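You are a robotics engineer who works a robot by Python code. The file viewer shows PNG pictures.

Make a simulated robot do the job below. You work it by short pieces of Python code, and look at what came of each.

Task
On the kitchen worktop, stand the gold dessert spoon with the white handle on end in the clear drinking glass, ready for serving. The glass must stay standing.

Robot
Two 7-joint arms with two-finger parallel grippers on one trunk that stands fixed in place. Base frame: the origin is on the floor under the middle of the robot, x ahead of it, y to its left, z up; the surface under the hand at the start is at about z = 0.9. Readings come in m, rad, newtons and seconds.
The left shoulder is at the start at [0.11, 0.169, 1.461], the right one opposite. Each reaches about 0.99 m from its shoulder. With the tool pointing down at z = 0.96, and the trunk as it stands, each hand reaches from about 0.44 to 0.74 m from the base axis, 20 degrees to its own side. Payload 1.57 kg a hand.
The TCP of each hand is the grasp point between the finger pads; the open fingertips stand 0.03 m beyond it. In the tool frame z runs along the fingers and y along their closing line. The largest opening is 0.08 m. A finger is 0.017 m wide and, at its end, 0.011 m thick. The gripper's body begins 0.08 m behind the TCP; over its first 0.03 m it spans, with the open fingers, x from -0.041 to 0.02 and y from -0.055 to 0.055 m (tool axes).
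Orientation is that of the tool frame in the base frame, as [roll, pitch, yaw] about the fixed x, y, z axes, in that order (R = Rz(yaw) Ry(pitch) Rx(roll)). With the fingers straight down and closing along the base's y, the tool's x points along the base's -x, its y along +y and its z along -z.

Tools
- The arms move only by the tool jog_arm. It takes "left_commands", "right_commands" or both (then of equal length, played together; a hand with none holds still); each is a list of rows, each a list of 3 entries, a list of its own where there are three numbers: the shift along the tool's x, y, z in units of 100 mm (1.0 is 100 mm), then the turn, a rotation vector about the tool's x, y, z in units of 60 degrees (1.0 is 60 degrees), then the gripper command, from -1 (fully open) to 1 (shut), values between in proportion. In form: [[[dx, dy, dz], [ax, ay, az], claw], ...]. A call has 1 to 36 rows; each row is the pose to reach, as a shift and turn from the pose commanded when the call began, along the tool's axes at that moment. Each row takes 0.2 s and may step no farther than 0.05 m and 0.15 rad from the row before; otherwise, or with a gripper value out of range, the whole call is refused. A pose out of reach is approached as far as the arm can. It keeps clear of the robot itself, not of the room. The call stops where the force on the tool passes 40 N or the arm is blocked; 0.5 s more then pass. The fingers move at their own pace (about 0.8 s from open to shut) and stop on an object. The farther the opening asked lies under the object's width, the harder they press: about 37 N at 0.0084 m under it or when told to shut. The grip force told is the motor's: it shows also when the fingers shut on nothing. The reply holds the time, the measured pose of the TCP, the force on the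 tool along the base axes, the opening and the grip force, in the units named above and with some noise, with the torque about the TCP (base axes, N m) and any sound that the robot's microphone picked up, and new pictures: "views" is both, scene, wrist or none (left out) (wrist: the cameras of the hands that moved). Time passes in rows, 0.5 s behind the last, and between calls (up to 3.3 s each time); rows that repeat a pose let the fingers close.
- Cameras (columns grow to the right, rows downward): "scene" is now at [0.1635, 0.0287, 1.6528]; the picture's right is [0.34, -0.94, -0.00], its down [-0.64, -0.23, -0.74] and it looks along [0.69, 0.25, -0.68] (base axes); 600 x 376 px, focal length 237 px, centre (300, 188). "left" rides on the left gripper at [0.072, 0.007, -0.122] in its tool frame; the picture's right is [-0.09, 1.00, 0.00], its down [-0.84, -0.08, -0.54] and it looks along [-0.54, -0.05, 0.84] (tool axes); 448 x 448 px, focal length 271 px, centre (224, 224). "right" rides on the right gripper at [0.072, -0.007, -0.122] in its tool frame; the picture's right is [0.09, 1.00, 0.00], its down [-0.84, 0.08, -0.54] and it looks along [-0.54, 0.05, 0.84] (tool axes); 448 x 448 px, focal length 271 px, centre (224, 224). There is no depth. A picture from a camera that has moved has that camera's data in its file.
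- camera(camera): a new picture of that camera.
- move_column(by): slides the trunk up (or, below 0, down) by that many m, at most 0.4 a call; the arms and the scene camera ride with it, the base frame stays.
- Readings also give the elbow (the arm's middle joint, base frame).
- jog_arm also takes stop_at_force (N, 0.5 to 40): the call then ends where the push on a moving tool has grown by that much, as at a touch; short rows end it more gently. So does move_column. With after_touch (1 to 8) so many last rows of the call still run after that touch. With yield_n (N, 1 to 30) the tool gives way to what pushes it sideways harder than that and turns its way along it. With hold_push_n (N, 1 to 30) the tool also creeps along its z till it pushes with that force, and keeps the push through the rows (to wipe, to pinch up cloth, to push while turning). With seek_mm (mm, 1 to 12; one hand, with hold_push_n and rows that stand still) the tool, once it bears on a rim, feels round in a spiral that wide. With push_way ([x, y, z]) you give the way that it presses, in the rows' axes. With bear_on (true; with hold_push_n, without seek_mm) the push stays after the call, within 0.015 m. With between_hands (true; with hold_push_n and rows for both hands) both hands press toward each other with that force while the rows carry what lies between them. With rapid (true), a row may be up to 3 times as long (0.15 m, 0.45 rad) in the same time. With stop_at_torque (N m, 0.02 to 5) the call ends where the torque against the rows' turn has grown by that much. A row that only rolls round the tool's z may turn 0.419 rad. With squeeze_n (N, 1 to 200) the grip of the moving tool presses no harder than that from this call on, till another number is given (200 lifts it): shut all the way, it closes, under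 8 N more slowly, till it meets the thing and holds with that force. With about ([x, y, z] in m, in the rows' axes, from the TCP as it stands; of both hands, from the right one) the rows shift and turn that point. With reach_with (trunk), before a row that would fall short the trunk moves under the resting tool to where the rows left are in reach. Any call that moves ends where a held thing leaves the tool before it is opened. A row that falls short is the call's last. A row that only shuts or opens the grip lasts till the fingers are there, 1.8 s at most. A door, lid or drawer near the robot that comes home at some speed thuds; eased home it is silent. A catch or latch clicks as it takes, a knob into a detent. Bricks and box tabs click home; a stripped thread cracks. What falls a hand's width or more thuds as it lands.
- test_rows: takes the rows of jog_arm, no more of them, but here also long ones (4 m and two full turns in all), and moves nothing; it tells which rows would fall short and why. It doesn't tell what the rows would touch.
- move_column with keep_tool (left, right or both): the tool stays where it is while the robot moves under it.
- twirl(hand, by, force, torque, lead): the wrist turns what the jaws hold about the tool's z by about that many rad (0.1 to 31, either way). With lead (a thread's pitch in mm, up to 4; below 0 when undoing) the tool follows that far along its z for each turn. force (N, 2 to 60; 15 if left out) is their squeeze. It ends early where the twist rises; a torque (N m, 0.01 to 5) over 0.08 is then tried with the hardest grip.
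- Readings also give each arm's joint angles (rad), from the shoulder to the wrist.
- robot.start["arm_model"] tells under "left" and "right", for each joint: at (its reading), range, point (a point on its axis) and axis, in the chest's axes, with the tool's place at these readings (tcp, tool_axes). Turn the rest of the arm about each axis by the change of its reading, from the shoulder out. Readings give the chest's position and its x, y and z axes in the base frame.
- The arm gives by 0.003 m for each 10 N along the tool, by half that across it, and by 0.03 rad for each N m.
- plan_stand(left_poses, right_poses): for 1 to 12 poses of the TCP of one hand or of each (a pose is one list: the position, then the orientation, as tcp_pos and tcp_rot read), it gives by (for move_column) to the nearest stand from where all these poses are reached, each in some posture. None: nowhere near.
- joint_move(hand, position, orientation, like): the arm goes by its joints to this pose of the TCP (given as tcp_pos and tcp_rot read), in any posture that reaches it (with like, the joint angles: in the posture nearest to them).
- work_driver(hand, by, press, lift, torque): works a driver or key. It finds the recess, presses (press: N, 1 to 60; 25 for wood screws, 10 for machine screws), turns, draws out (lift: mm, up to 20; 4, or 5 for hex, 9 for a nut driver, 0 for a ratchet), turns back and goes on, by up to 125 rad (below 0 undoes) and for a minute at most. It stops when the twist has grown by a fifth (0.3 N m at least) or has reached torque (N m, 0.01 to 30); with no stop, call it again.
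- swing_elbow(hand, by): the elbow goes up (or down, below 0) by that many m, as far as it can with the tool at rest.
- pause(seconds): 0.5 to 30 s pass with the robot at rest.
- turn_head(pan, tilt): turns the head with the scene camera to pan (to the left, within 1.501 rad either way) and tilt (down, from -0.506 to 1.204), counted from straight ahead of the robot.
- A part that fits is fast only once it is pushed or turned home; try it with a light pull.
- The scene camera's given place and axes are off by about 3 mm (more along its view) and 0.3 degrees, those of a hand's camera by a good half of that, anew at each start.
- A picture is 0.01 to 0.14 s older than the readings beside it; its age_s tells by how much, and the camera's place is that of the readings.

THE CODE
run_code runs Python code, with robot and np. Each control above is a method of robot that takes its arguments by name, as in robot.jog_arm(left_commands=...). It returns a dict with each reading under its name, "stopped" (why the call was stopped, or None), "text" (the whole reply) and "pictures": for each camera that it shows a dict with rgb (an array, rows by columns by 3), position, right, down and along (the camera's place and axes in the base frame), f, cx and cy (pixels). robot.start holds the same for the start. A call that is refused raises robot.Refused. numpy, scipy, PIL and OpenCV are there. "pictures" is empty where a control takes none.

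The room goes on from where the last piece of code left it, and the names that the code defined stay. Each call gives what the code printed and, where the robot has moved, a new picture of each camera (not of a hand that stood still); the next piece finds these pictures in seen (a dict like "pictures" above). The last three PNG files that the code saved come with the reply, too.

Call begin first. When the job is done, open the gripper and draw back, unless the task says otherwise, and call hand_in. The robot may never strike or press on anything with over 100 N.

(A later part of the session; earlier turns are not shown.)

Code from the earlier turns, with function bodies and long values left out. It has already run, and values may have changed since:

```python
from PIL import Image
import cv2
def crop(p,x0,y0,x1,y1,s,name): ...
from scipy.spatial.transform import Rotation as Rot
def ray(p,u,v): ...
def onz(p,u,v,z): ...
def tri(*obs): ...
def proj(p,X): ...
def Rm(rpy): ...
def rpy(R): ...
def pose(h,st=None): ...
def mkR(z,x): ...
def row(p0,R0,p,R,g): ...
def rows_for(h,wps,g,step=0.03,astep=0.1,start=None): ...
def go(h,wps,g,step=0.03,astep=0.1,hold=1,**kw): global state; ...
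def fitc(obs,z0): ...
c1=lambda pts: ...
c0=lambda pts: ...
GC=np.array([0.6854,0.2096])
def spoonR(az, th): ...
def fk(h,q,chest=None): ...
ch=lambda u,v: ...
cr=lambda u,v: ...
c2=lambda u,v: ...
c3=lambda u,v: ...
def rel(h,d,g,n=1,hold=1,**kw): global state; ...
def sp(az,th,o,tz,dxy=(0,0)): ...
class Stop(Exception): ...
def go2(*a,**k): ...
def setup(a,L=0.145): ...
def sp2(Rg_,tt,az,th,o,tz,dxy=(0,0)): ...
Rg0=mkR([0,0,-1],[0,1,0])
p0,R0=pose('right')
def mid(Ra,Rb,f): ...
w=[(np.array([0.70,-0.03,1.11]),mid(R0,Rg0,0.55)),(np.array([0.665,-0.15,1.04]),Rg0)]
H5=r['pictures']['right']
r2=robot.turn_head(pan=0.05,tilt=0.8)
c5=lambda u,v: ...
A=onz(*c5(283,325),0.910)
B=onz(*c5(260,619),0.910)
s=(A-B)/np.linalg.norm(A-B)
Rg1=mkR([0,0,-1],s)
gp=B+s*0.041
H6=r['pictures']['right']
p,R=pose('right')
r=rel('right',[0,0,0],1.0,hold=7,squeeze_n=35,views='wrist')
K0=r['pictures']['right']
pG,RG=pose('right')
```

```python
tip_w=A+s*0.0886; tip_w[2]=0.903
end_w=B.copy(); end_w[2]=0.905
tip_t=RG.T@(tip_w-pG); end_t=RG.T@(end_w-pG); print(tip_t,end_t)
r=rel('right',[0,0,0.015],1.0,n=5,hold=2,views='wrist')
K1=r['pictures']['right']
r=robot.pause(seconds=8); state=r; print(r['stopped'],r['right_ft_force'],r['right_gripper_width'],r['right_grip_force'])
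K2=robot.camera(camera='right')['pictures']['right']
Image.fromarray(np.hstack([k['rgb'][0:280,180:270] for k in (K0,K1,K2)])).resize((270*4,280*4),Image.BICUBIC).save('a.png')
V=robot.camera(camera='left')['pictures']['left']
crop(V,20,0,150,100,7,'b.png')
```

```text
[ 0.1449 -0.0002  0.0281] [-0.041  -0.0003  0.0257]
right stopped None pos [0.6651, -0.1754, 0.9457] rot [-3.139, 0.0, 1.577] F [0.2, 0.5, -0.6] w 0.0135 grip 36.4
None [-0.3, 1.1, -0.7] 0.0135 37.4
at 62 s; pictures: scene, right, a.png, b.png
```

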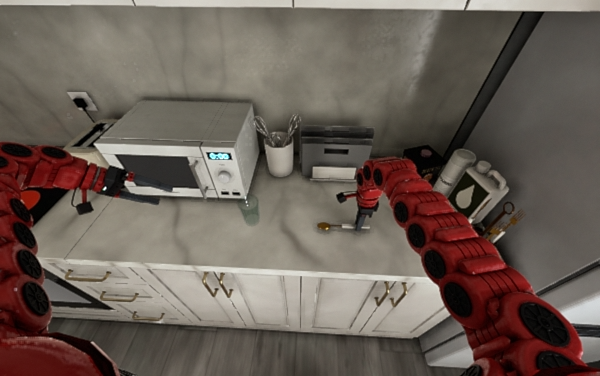

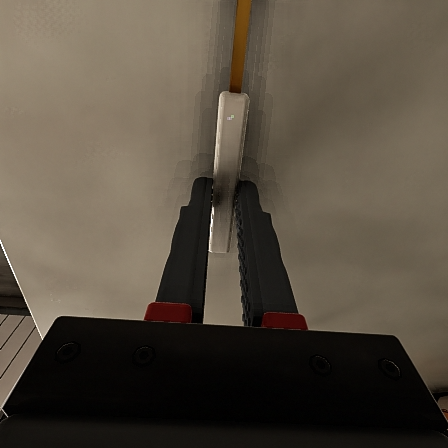

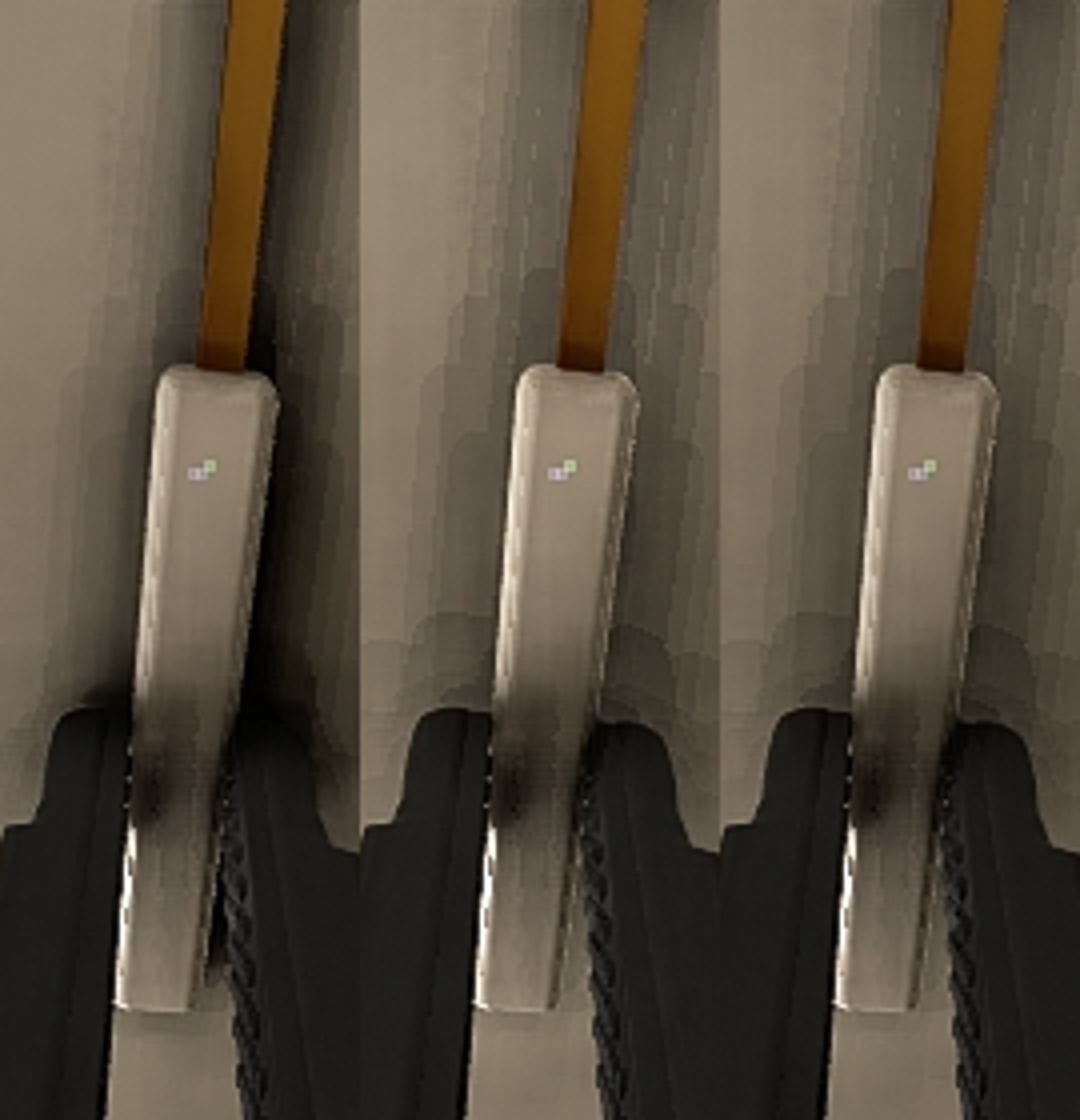

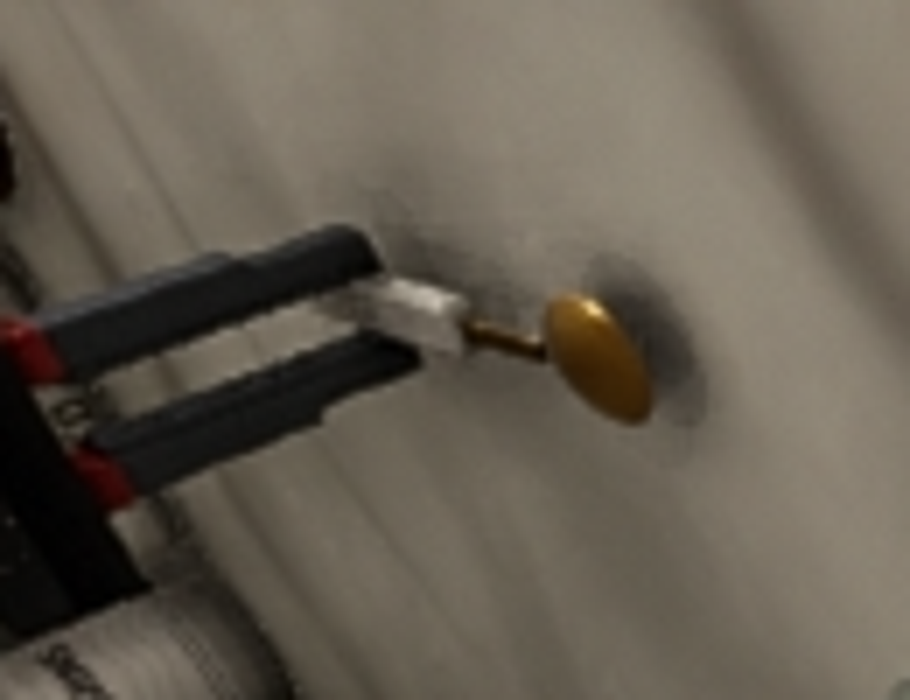

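```python
r=go2('right',[(np.array([0.67,-0.176,1.02]),Rg1)],1,step=0.008,hold=2,views='wrist')
K3=r['pictures']['right']
Image.fromarray(np.hstack([k['rgb'][0:280,180:270] for k in (K0,K3)])).resize((180*3,280*3),Image.BICUBIC).save('a.png')
p0,R0=pose('right')
sp=lambda az,th,o,tz,dxy=(0,0): sp2(Rg0,tip_t,az,th,o,tz,dxy)
def tips(rows,p0,R0): return np.array([p0+R0@(np.array(x[0])*0.1)+R0@Rot.from_rotvec(np.array(x[1])*np.pi/3).as_matrix()@tip_t for x in rows])
for az in (60,70):
  pe,Re=sp(az,72,0,1.035,(0,-0.11))
  for xm in (0.69,0.71):
    w=[(np.array([xm,-0.05,1.10]),mid(R0,Re,0.5)),(pe,Re),sp(az,72,-0.008,1.03),sp(az,75,-0.012,0.96),sp(az,75,-0.016,0.905),sp(az,60,-0.02,0.905)]
    w.append((w[-1][0]-0.06*w[-1][1][:,2],w[-1][1]))
    print(az,xm,robot.test_rows(right_commands=[row(p0,R0,p,R,1) for p,R in w])['text'][:250])
    rows=rows_for('right',w[:2],1,0.04,0.1)
    print(len(rows),robot.test_rows(right_commands=rows)['text'][:200],tips(rows,p0,R0).min(0),tips(rows,p0,R0).max(0))
```

```text
right stopped None pos [ 0.6701 -0.1766  1.0197] err [ 0.0001 -0.0006 -0.0003] rot err [0.002  0.0026 0.0002] F [-0.2, -0.4, 0.1] w 0.0135 q [0.853, 0.543, -0.557, 0.04, 0.052, -0.585, 1.834]
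60 0.69 every row is in reach
28 every row is in reach [ 0.6047 -0.0235  0.9952] [0.6854 0.0996 1.035 ]
60 0.71 every row is in reach
28 every row is in reach [ 0.6221 -0.0235  0.9952] [0.6854 0.0996 1.035 ]
70 0.69 every row is in reach
30 every row is in reach [ 0.5992 -0.0239  0.9955] [0.6854 0.0996 1.035 ]
70 0.71 every row is in reach
30 every row is in reach [ 0.6166 -0.0239  0.9955] [0.6854 0.0996 1.035 ]
at 65 s; pictures: scene, right, a.png
```

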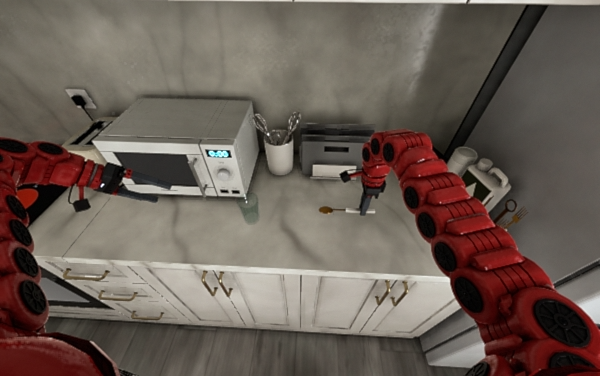

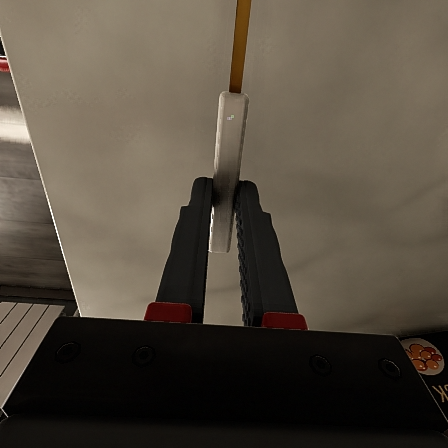

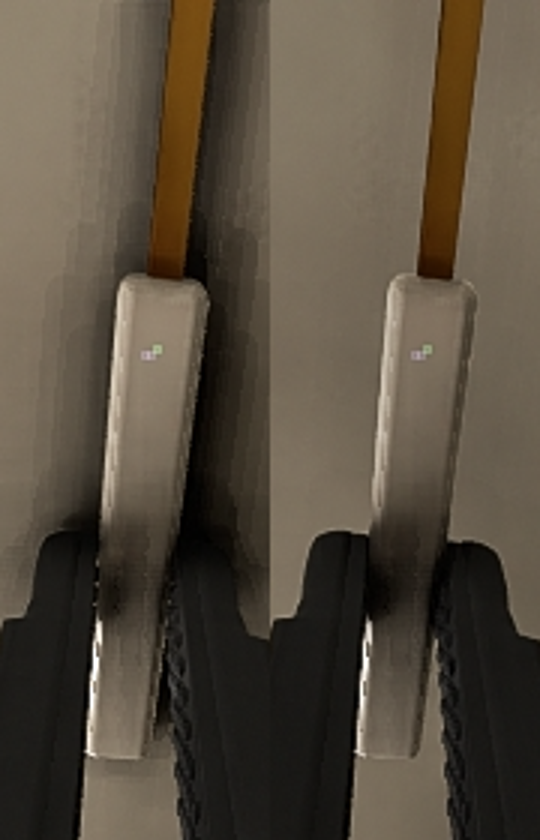

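```python
AZ=62
pe,Re=sp(AZ,72,0,1.035,(0,-0.11))
r=go2('right',[(np.array([0.705,-0.05,1.10]),mid(R0,Re,0.5))],1,step=0.015,astep=0.05,hold=0)
if r['right_gripper_width']<0.012: raise Stop('lost')
r=go2('right',[(pe,Re)],1,step=0.015,astep=0.05,hold=2,views='wrist')
K4=r['pictures']['right']
Image.fromarray(np.hstack([k['rgb'][0:280,180:270] for k in (K0,K4)])).resize((180*3,280*3),Image.BICUBIC).save('a.png')
V=robot.camera(camera='left')['pictures']['left']
def mark(p,x0,y0,x1,y1,s,name,pts=(),rings=True):
    im=np.array(Image.fromarray(p['rgb'][y0:y1,x0:x1]).resize(((x1-x0)*s,(y1-y0)*s),Image.BICUBIC))
    f=lambda X:tuple(int(round(v)) for v in (proj(p,X)-[x0,y0])*s)
    for X in pts: cv2.circle(im,f(X),4,(255,0,0),1)
    if rings:
        for z,rad in ((1.002,0.036),(0.902,0.025)):
            for t in np.linspace(0,2*np.pi,24,endpoint=False):
                cv2.circle(im,f([GC[0]+rad*np.cos(t),GC[1]+rad*np.sin(t),z]),1,(0,0,255),-1)
    Image.fromarray(im).save(name)
p,R=pose('right')
print(p+R@tip_t)
mark(V,0,40,260,230,4,'b.png',[p+R@tip_t,p+R@end_t])
```

```text
right stopped None pos [ 0.7047 -0.0502  1.1001] err [-0.0003 -0.0002  0.0001] rot err [-0.0052 -0.0042 -0.0038] F [-0.1, 0.5, -0.4] w 0.0135 q [0.23, 0.22, -0.641, 0.456, -0.906, -0.564, 0.106]
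right stopped None pos [0.6913 0.1145 1.1819] err [-0.0024 -0.0011  0.0004] rot err [0.0023 0.0014 0.0017] F [0.6, -0.8, -0.7] w 0.0135 q [0.51, 0.223, -0.635, 0.342, 0.065, -0.525, -0.942]
[0.6828 0.0988 1.0354]
at 77 s; pictures: scene, right, a.png, b.png
```

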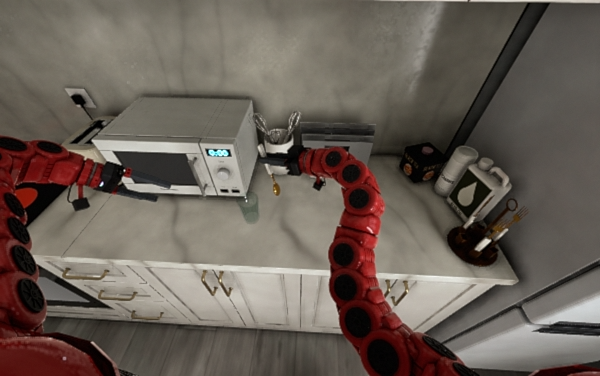

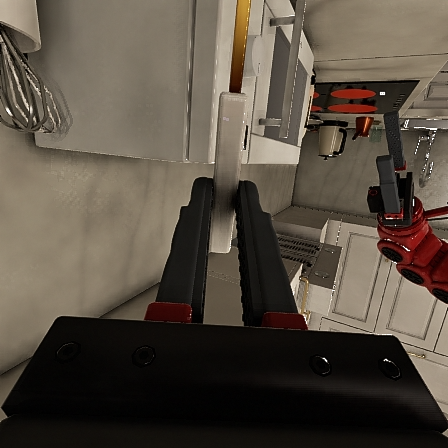

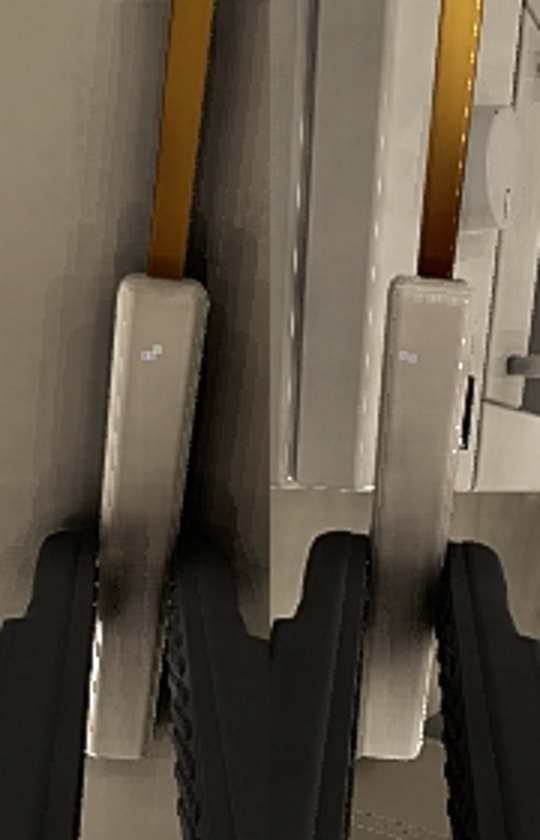

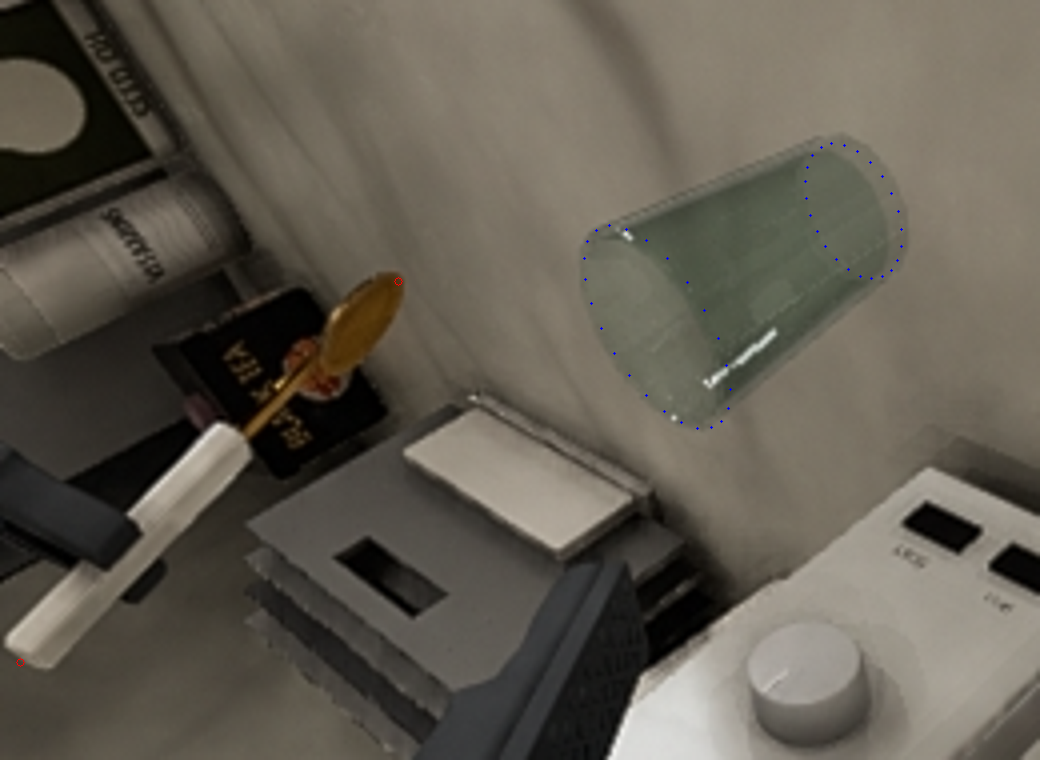

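```python
r=go2('right',[sp(AZ,74,-0.006,1.03,(0,-0.03)),sp(AZ,76,-0.006,1.02)],1,step=0.012,astep=0.05,hold=2,views='scene')
Sx=r['pictures']['scene']
V=robot.camera(camera='left')['pictures']['left']
p,R=pose('right')
print(p+R@tip_t)
mark(V,20,50,260,230,4,'b.png',[p+R@tip_t,p+R@end_t])
mark(Sx,215,130,305,235,9,'a.png',[p+R@tip_t,p+R@end_t])
```

```text
right stopped None pos [0.6858 0.2137 1.169 ] err [-0.0003  0.0024  0.0016] rot err [-0.0029 -0.0003 -0.0009] F [-0.7, -0.4, -0.4] w 0.0135 q [0.335, 0.232, -0.588, 0.298, 0.12, -0.412, -0.911]
[0.6823 0.2063 1.0216]
at 80 s; pictures: scene, right, b.png, a.png
```

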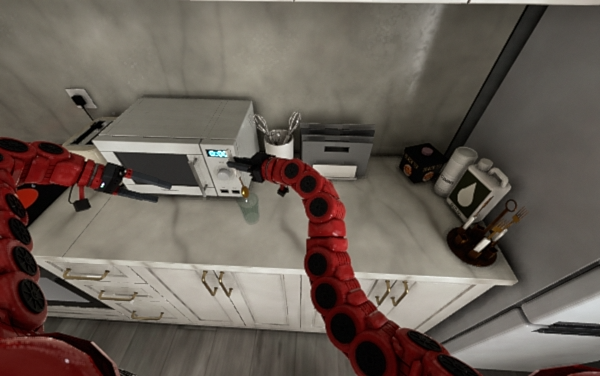

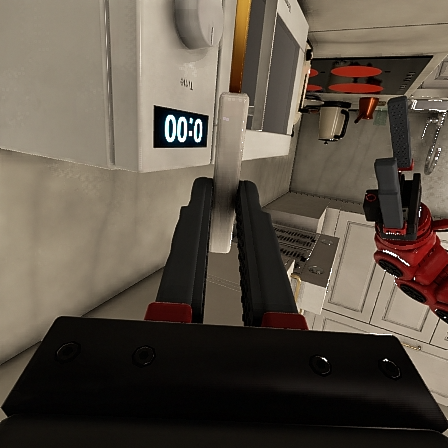

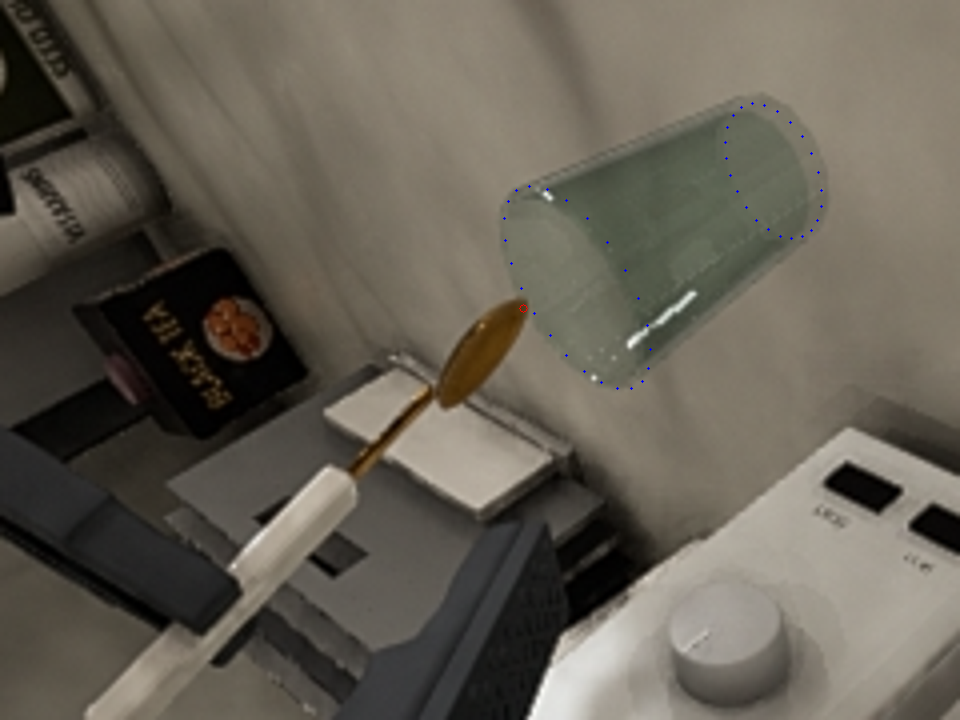

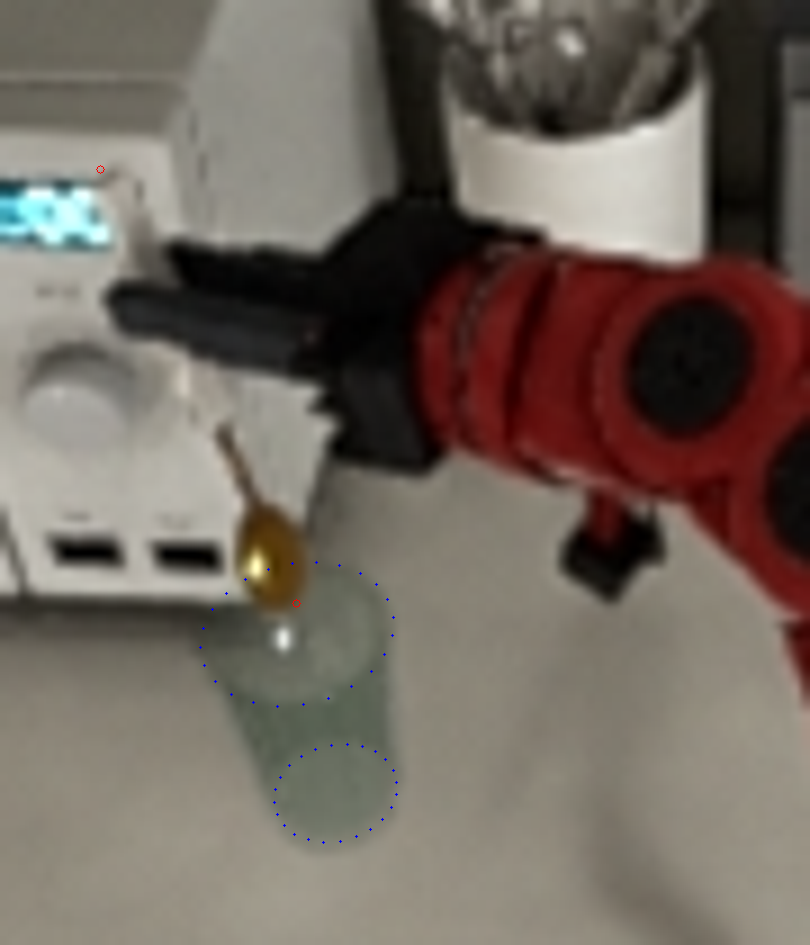

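```python
r=go2('right',[sp(AZ,77,-0.009,0.93)],1,step=0.005,astep=0.05,hold=1,views='scene',stop_at_force=3)
Sx=r['pictures']['scene']
V=robot.camera(camera='left')['pictures']['left']
p,R=pose('right')
print(p+R@tip_t)
mark(V,60,50,260,200,5,'b.png',[p+R@tip_t,p+R@end_t])
mark(Sx,215,140,305,240,9,'a.png',[p+R@tip_t,p+R@end_t])
```

```text
right stopped None pos [0.6839 0.2057 1.0758] err [ 0.0004 -0.0007 -0.0017] rot err [ 0.0005  0.0007 -0.    ] F [0.6, 0.2, 0.3] w 0.0135 q [0.354, 0.182, -0.527, 0.272, 0.288, -0.368, -1.147]
[0.6815 0.2011 0.9283]
at 84 s; pictures: scene, right, b.png, a.png
```

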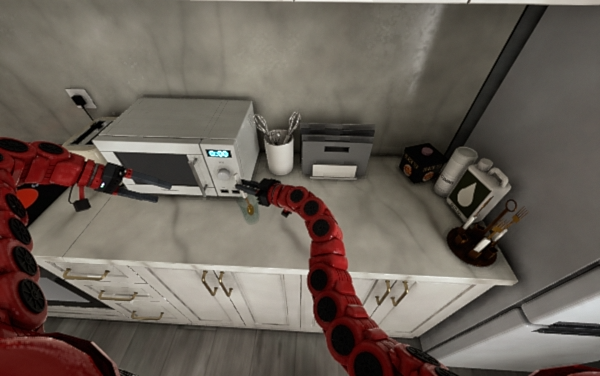

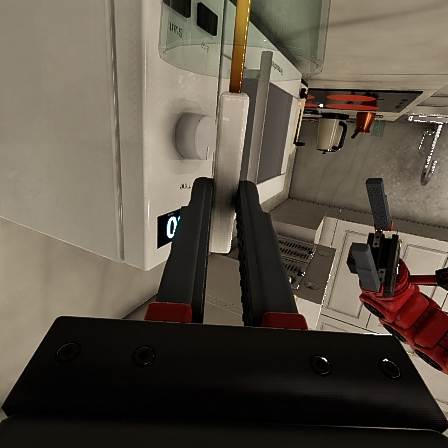

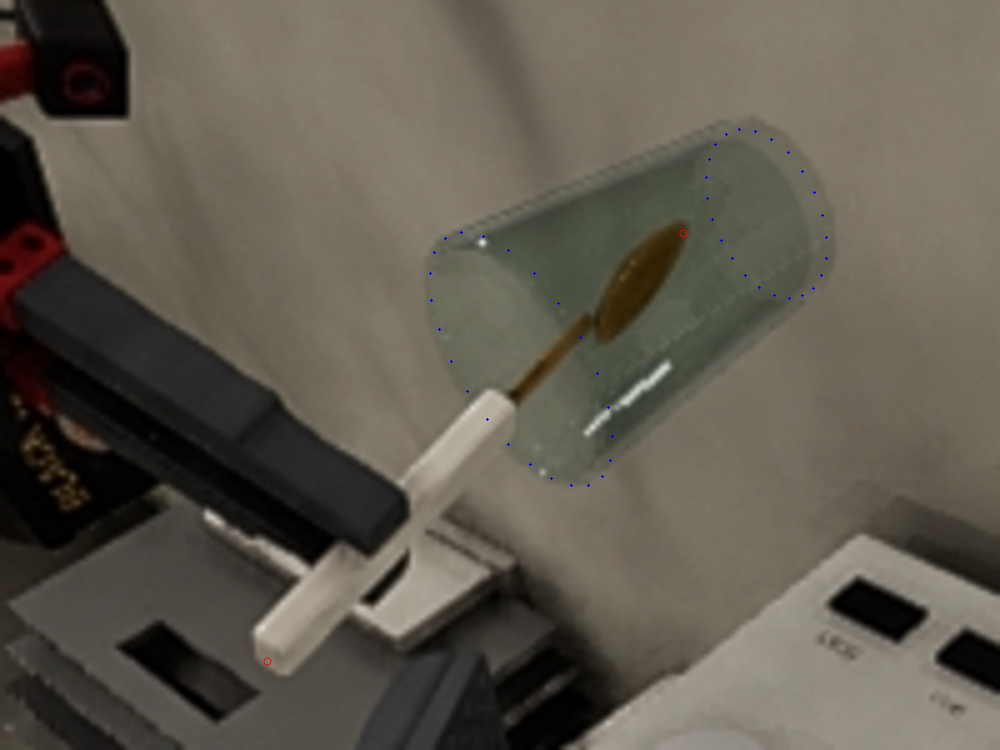

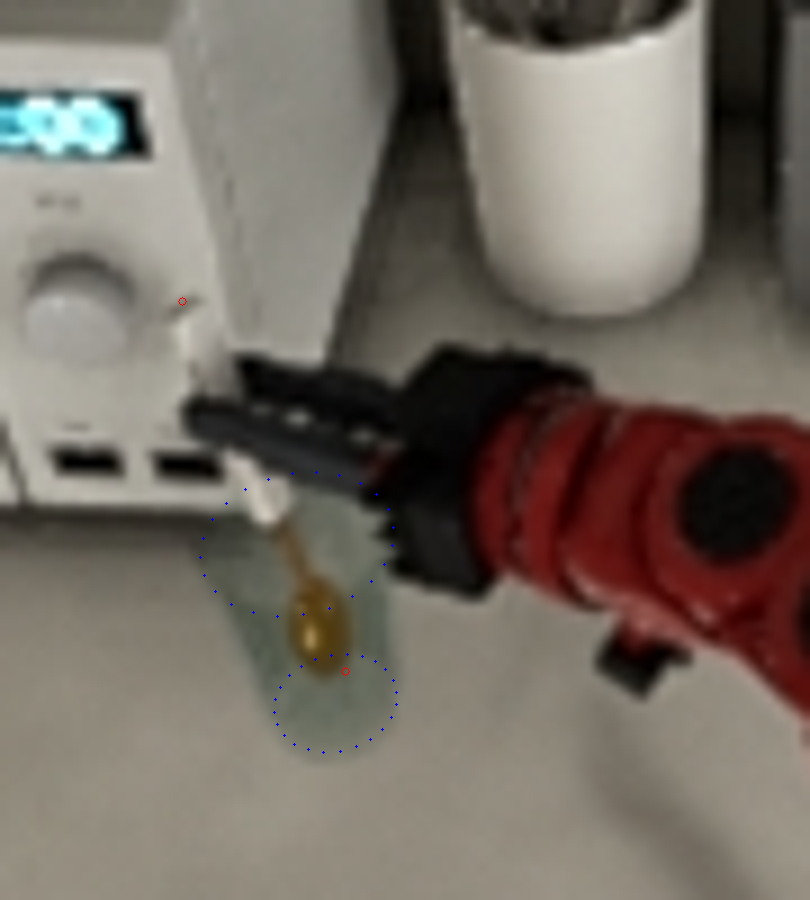

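```python
print('tip seen',tri((V,60+686/5,50+223/5),(Sx,215+329/9,140+676/9)))
r=go2('right',[sp(AZ,75,-0.012,0.916)],1,step=0.003,astep=0.02,hold=0,stop_at_force=2.5)
r=rel('right',[0,0,-0.016],1.0,n=16,stop_at_force=2.2,hold=0,views='scene')
Sx=r['pictures']['scene']
V=robot.camera(camera='left')['pictures']['left']
p,R=pose('right')
print(p+R@tip_t)
mark(V,60,50,260,200,5,'b.png',[p+R@tip_t,p+R@end_t])
mark(Sx,215,140,305,240,9,'a.png',[p+R@tip_t,p+R@end_t])
```

```text
tip seen (array([0.6763, 0.2062, 0.9312]), [0.0001, 0.0001])
right stopped None pos [0.6834 0.2082 1.0632] err [-0.0011 -0.0001 -0.0001] rot err [ 0.0002 -0.0061 -0.0014] F [0.7, -0.3, -1.6] w 0.0135 q [0.347, 0.185, -0.518, 0.265, 0.276, -0.363, -1.141]
right stopped stopped in row 11 (right hand): the force on the tool changed by as much as was asked; the commanded pose now lies on the row's line, as far along as the tool got pos [0.6853, 0.2076, 1.0551] rot [-3.128, 1.312, -2.049] F [0.0, 0.1, 2.1] w 0.0135 grip 36.9
[0.6812 0.1985 0.9078]
at 88 s; pictures: scene, right, b.png, a.png
```

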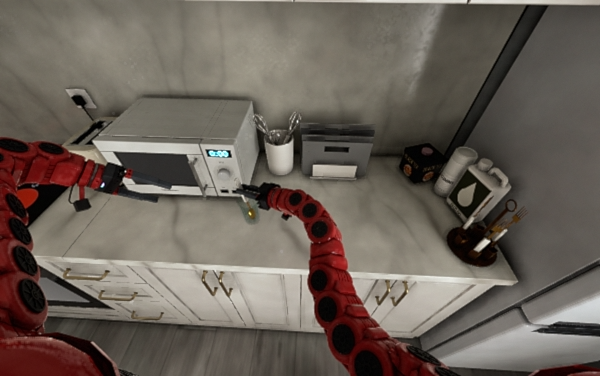

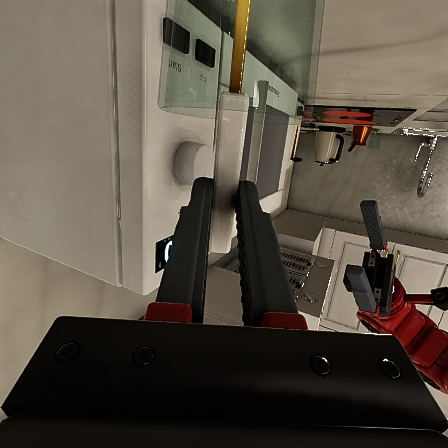

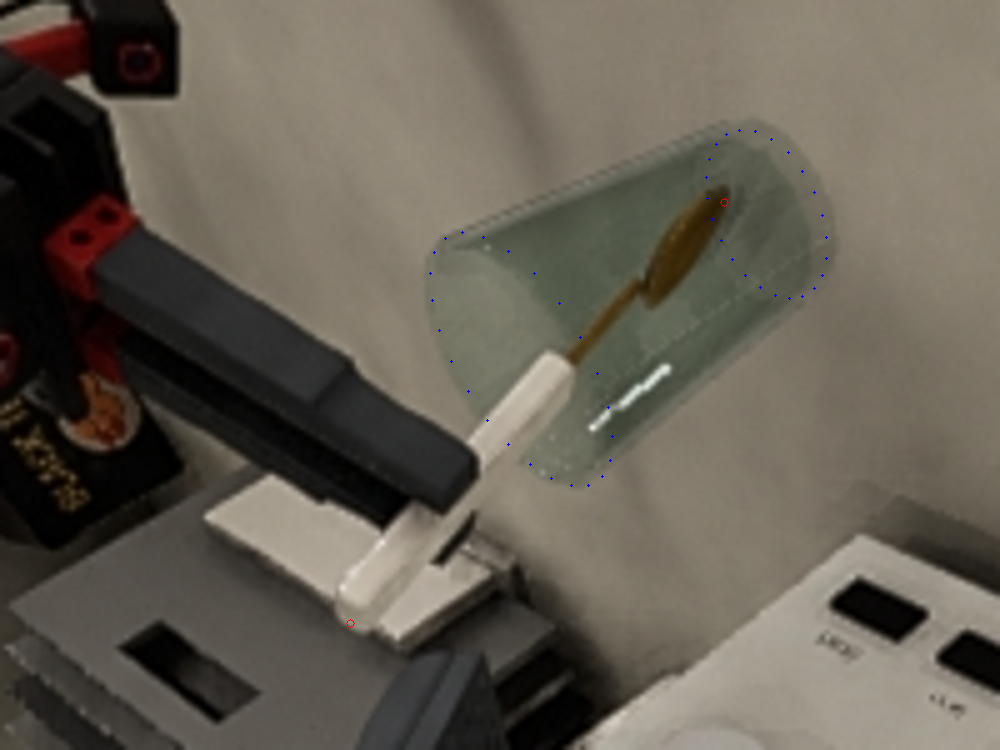

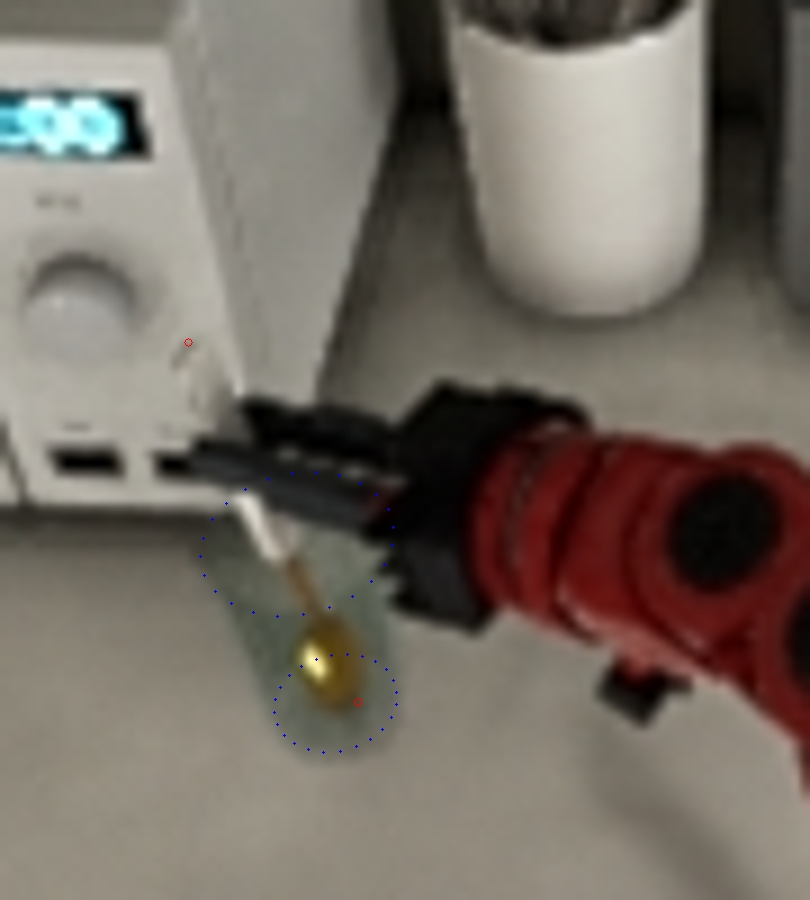

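```python
r=rel('right',[0,0,0.002],1.0,n=1,hold=1)
r=go('right',[sp(AZ,66,-0.016,0.9098)],1,step=0.003,astep=0.015,hold=1,stop_at_force=2.5,views='both')
Sx=r['pictures']['scene'];K5=r['pictures']['right']
V=robot.camera(camera='left')['pictures']['left']
p,R=pose('right')
print(p+R@tip_t)
mark(V,60,50,260,200,5,'b.png',[p+R@tip_t,p+R@end_t])
mark(K5,130,0,350,270,4,'a.png',[p+R@end_t])
```

```text
right stopped None pos [0.6833, 0.2073, 1.0572] rot [-3.122, 1.312, -2.038] F [0.4, 0.1, -0.6] w 0.0135 grip 37.9
right stopped None pos [0.695  0.2245 1.0546] err [ 0.0017 -0.0005  0.001 ] rot err [0.0041 0.0032 0.0031] F [0.1, 0.5, -1.1] w 0.0135 q [0.326, 0.25, -0.51, 0.22, 0.161, -0.351, -0.923]
[0.6792 0.1956 0.9107]
at 92 s; pictures: scene, right, b.png, a.png
```

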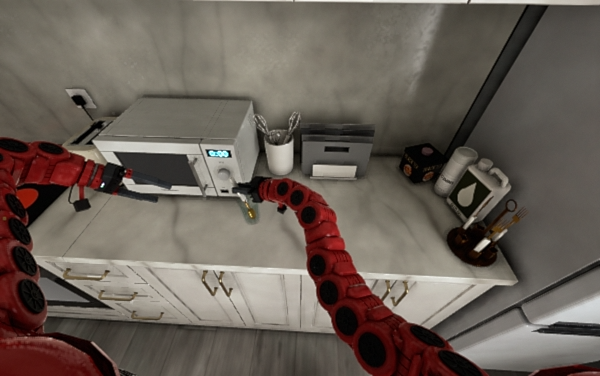

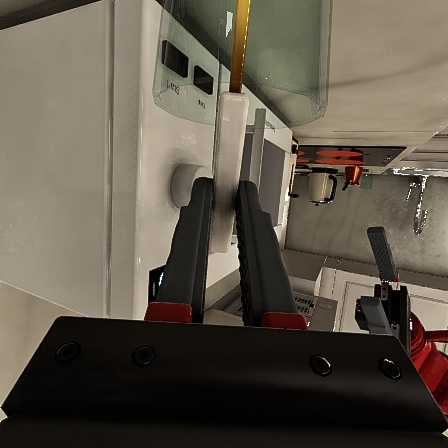

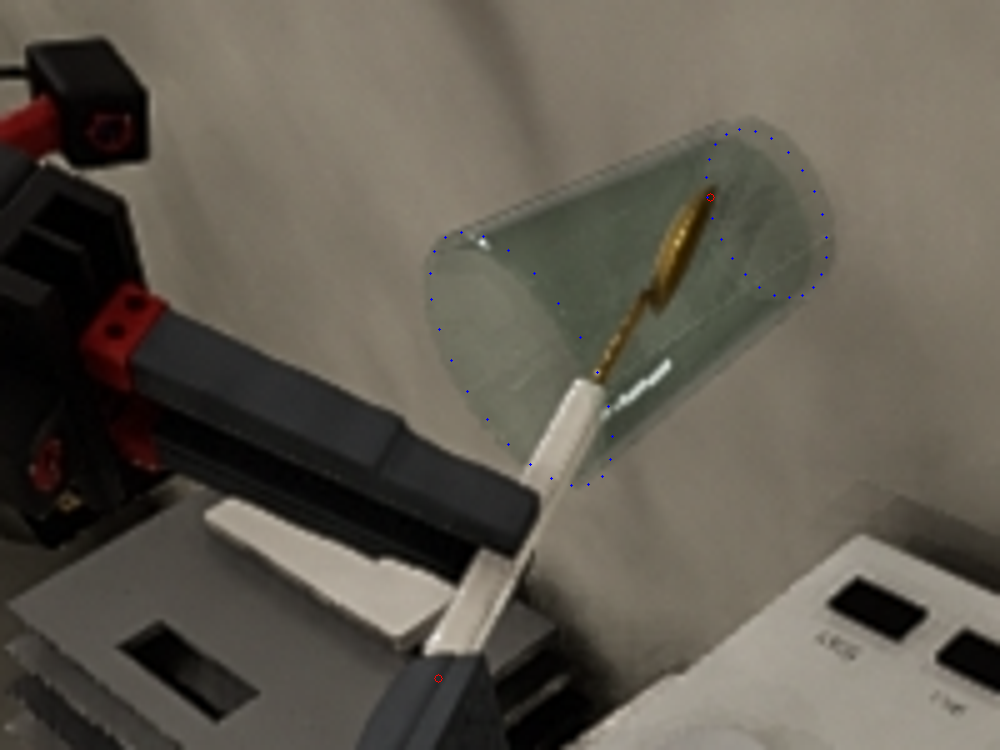

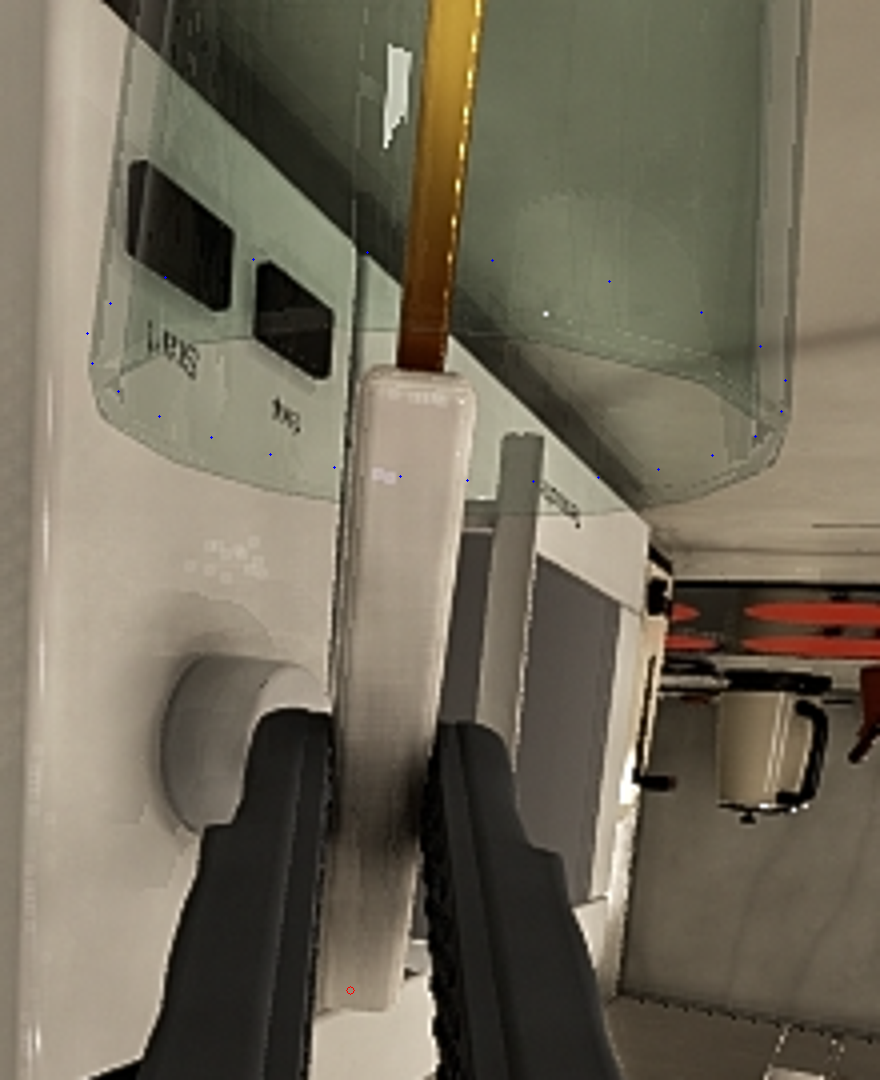

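```python
r=rel('right',[0,0,-0.002],1.0,n=4,hold=1,stop_at_force=2.2)
p,R=pose('right');print(p+R@tip_t)
gs=[0.75,0.68,0.63,0.58,0.52,0.45,0.35,0.25,0.15,0.05,0.0,0.0,0.0]
r=robot.jog_arm(right_commands=[[[0,0,0],[0,0,0],g] for g in gs],views='both'); state=r
print(r['text'])
Sx=r['pictures']['scene'];K6=r['pictures']['right']
V=robot.camera(camera='left')['pictures']['left']
mark(V,60,50,260,200,5,'b.png',[p+R@tip_t,p+R@end_t])
mark(K6,130,0,350,270,4,'a.png',[p+R@end_t])
```

```text
right stopped None pos [0.6948, 0.2248, 1.0527] rot [3.13, 1.152, -2.068] F [-0.2, 0.7, -1.0] w 0.0135 grip 37.1
[0.6788 0.1956 0.9089]
time_s: 97.1
left_tcp_pos: [0.6006, 0.4411, 1.1283]
left_tcp_rot: [-2.37, 0.226, -2.929]
left_ft_force: [-0.7, 1.5, 1.1]
left_mean force: [0.08, -0.06, 0.03]
left_moment: [-0.02, -0.01, 0.03]
left_gripper_width: 0.0799
left_grip_force: 0.1
left_joint angles: [1.285, 0.595, -0.279, -0.023, 0.906, -0.613, -0.457]
left_elbow: [0.3548, 0.5045, 1.3252]
right_tcp_pos: [0.6948, 0.225, 1.0531]
right_tcp_rot: [3.131, 1.151, -2.068]
right_ft_force: [0.2, -0.8, 0.4]
right_mean force: [0.1, -0.01, -0.02]
right_moment: [0.0, 0.0, 0.01]
right_gripper_width: 0.0455
right_grip_force: 0.0
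right_joint angles: [0.323, 0.25, -0.508, 0.22, 0.157, -0.351, -0.922]
right_elbow: [0.4062, -0.0473, 1.1193]
right joints allow a turn about the tool's z of: [3.84, -2.269]
trunk travel left (down, up): [-0.736, 0.154]
chest position: [0.0034, 0.0016, 1.3362]
chest axes: [[1.0, 0.0, -0.0029], [0.0, 1.0, -0.0016], [0.0029, 0.0016, 1.0]]
head pan, tilt: [0.052, 0.799]
at 97 s; pictures: scene, right, b.png, a.png
```

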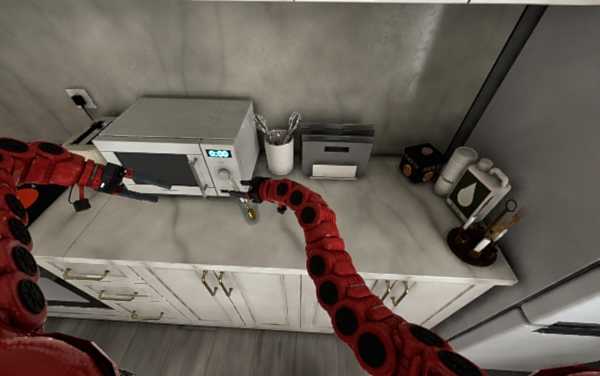

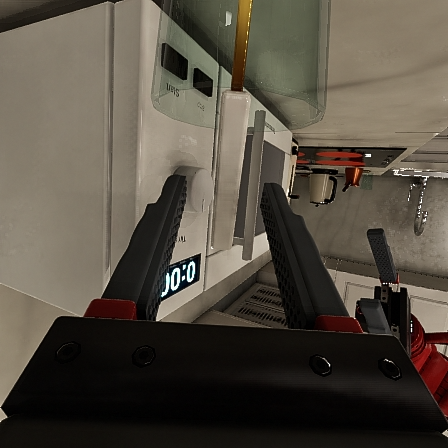

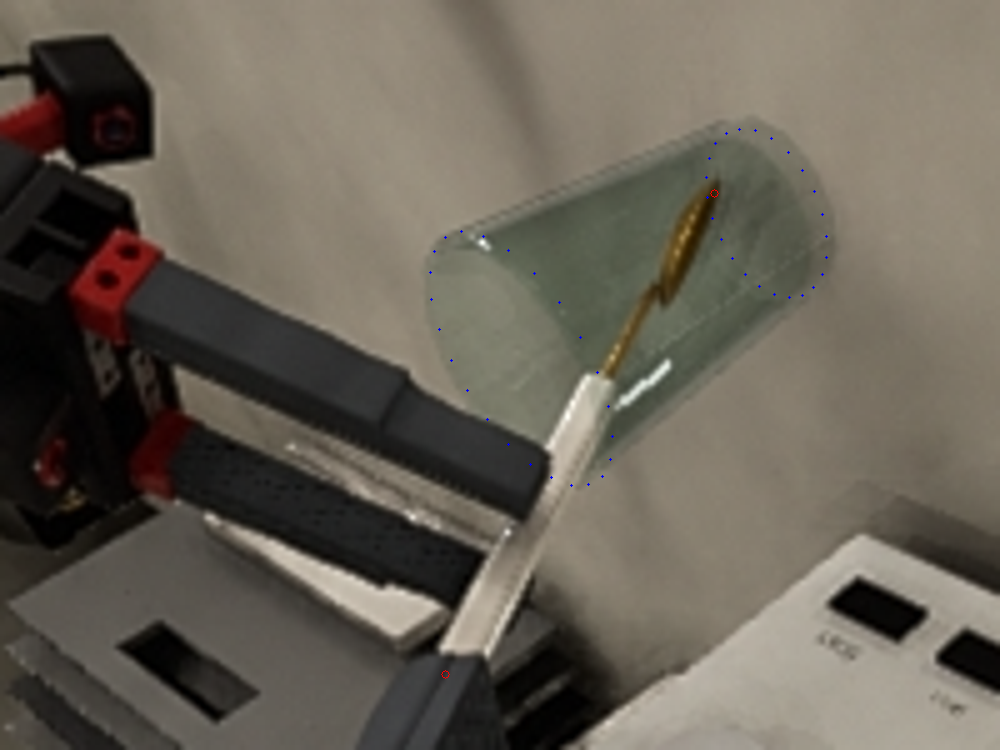

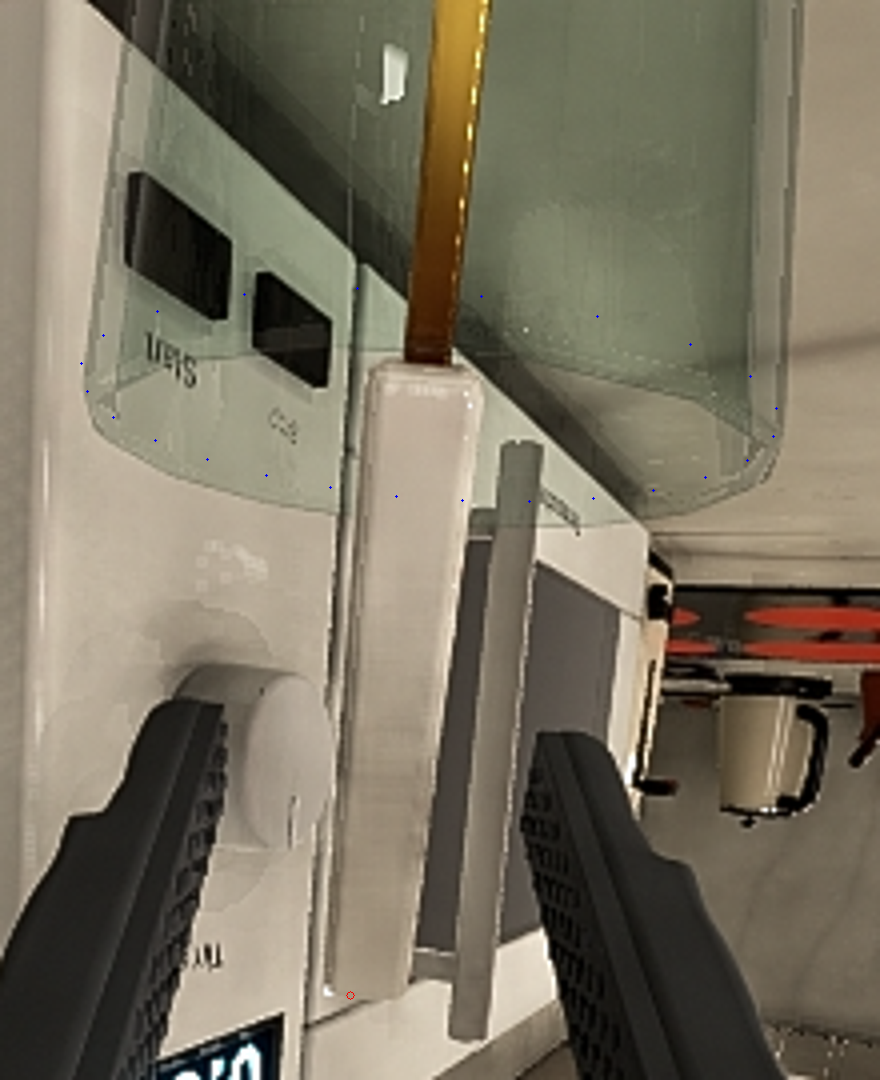

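```python
p,R=pose('right')
r=go2('right',[(p-0.06*R[:,2],R)],0.0,step=0.008,hold=0)
p,R=pose('right')
r=go2('right',[(p+np.array([0.0,-0.13,0.03]),R)],-1.0,step=0.015,hold=3,views='both')
V1=robot.camera(camera='left')['pictures']['left']
r=robot.pause(seconds=6); state=r; print(r['text'])
V2=robot.camera(camera='left')['pictures']['left']
Sx=robot.camera(camera='scene')['pictures']['scene']
Image.fromarray(np.hstack([k['rgb'][50:220,120:250] for k in (V1,V2)])).resize((260*4,170*4),Image.BICUBIC).save('b.png')
mark(Sx,205,140,305,240,8,'a.png')
```

```text
right stopped None pos [0.6691 0.1773 1.0754] err [-0.0001  0.0008 -0.0022] rot err [-0.0022  0.0022 -0.0012] F [-0.2, 0.8, -0.8] w 0.0394 q [0.255, 0.183, -0.527, 0.351, 0.042, -0.476, -0.986]
right stopped None pos [0.6689 0.0462 1.1062] err [-0.0002 -0.0011  0.0008] rot err [0. 0. 0.] F [-0.5, -0.6, -0.3] w 0.0794 q [0.394, 0.18, -0.468, 0.431, 0.234, -0.62, -1.0]
time_s: 108.4
left_tcp_pos: [0.6004, 0.441, 1.1283]
left_tcp_rot: [-2.37, 0.226, -2.929]
left_ft_force: [0.1, 0.0, -0.5]
left_mean force: [0.04, -0.07, -0.08]
left_moment: [-0.01, 0.02, 0.03]
left_gripper_width: 0.0799
left_grip_force: 0.0
left_joint angles: [1.281, 0.595, -0.276, -0.023, 0.906, -0.614, -0.457]
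left_elbow: [0.3503, 0.503, 1.325]
right_tcp_pos: [0.6689, 0.0468, 1.1059]
right_tcp_rot: [3.129, 1.148, -2.071]
right_ft_force: [-0.1, -0.3, 0.2]
right_mean force: [-0.03, 0.14, 0.01]
right_moment: [0.05, -0.01, 0.02]
right_gripper_width: 0.0794
right_grip_force: 0.0
right_joint angles: [0.394, 0.182, -0.469, 0.431, 0.232, -0.62, -0.998]
right_elbow: [0.3934, -0.1187, 1.1126]
trunk travel left (down, up): [-0.736, 0.154]
chest position: [0.0029, 0.0018, 1.3361]
chest axes: [[1.0, 0.0, -0.0027], [0.0, 1.0, -0.0013], [0.0027, 0.0013, 1.0]]
head pan, tilt: [0.052, 0.799]
at 108 s; pictures: scene, right, b.png, a.png
```

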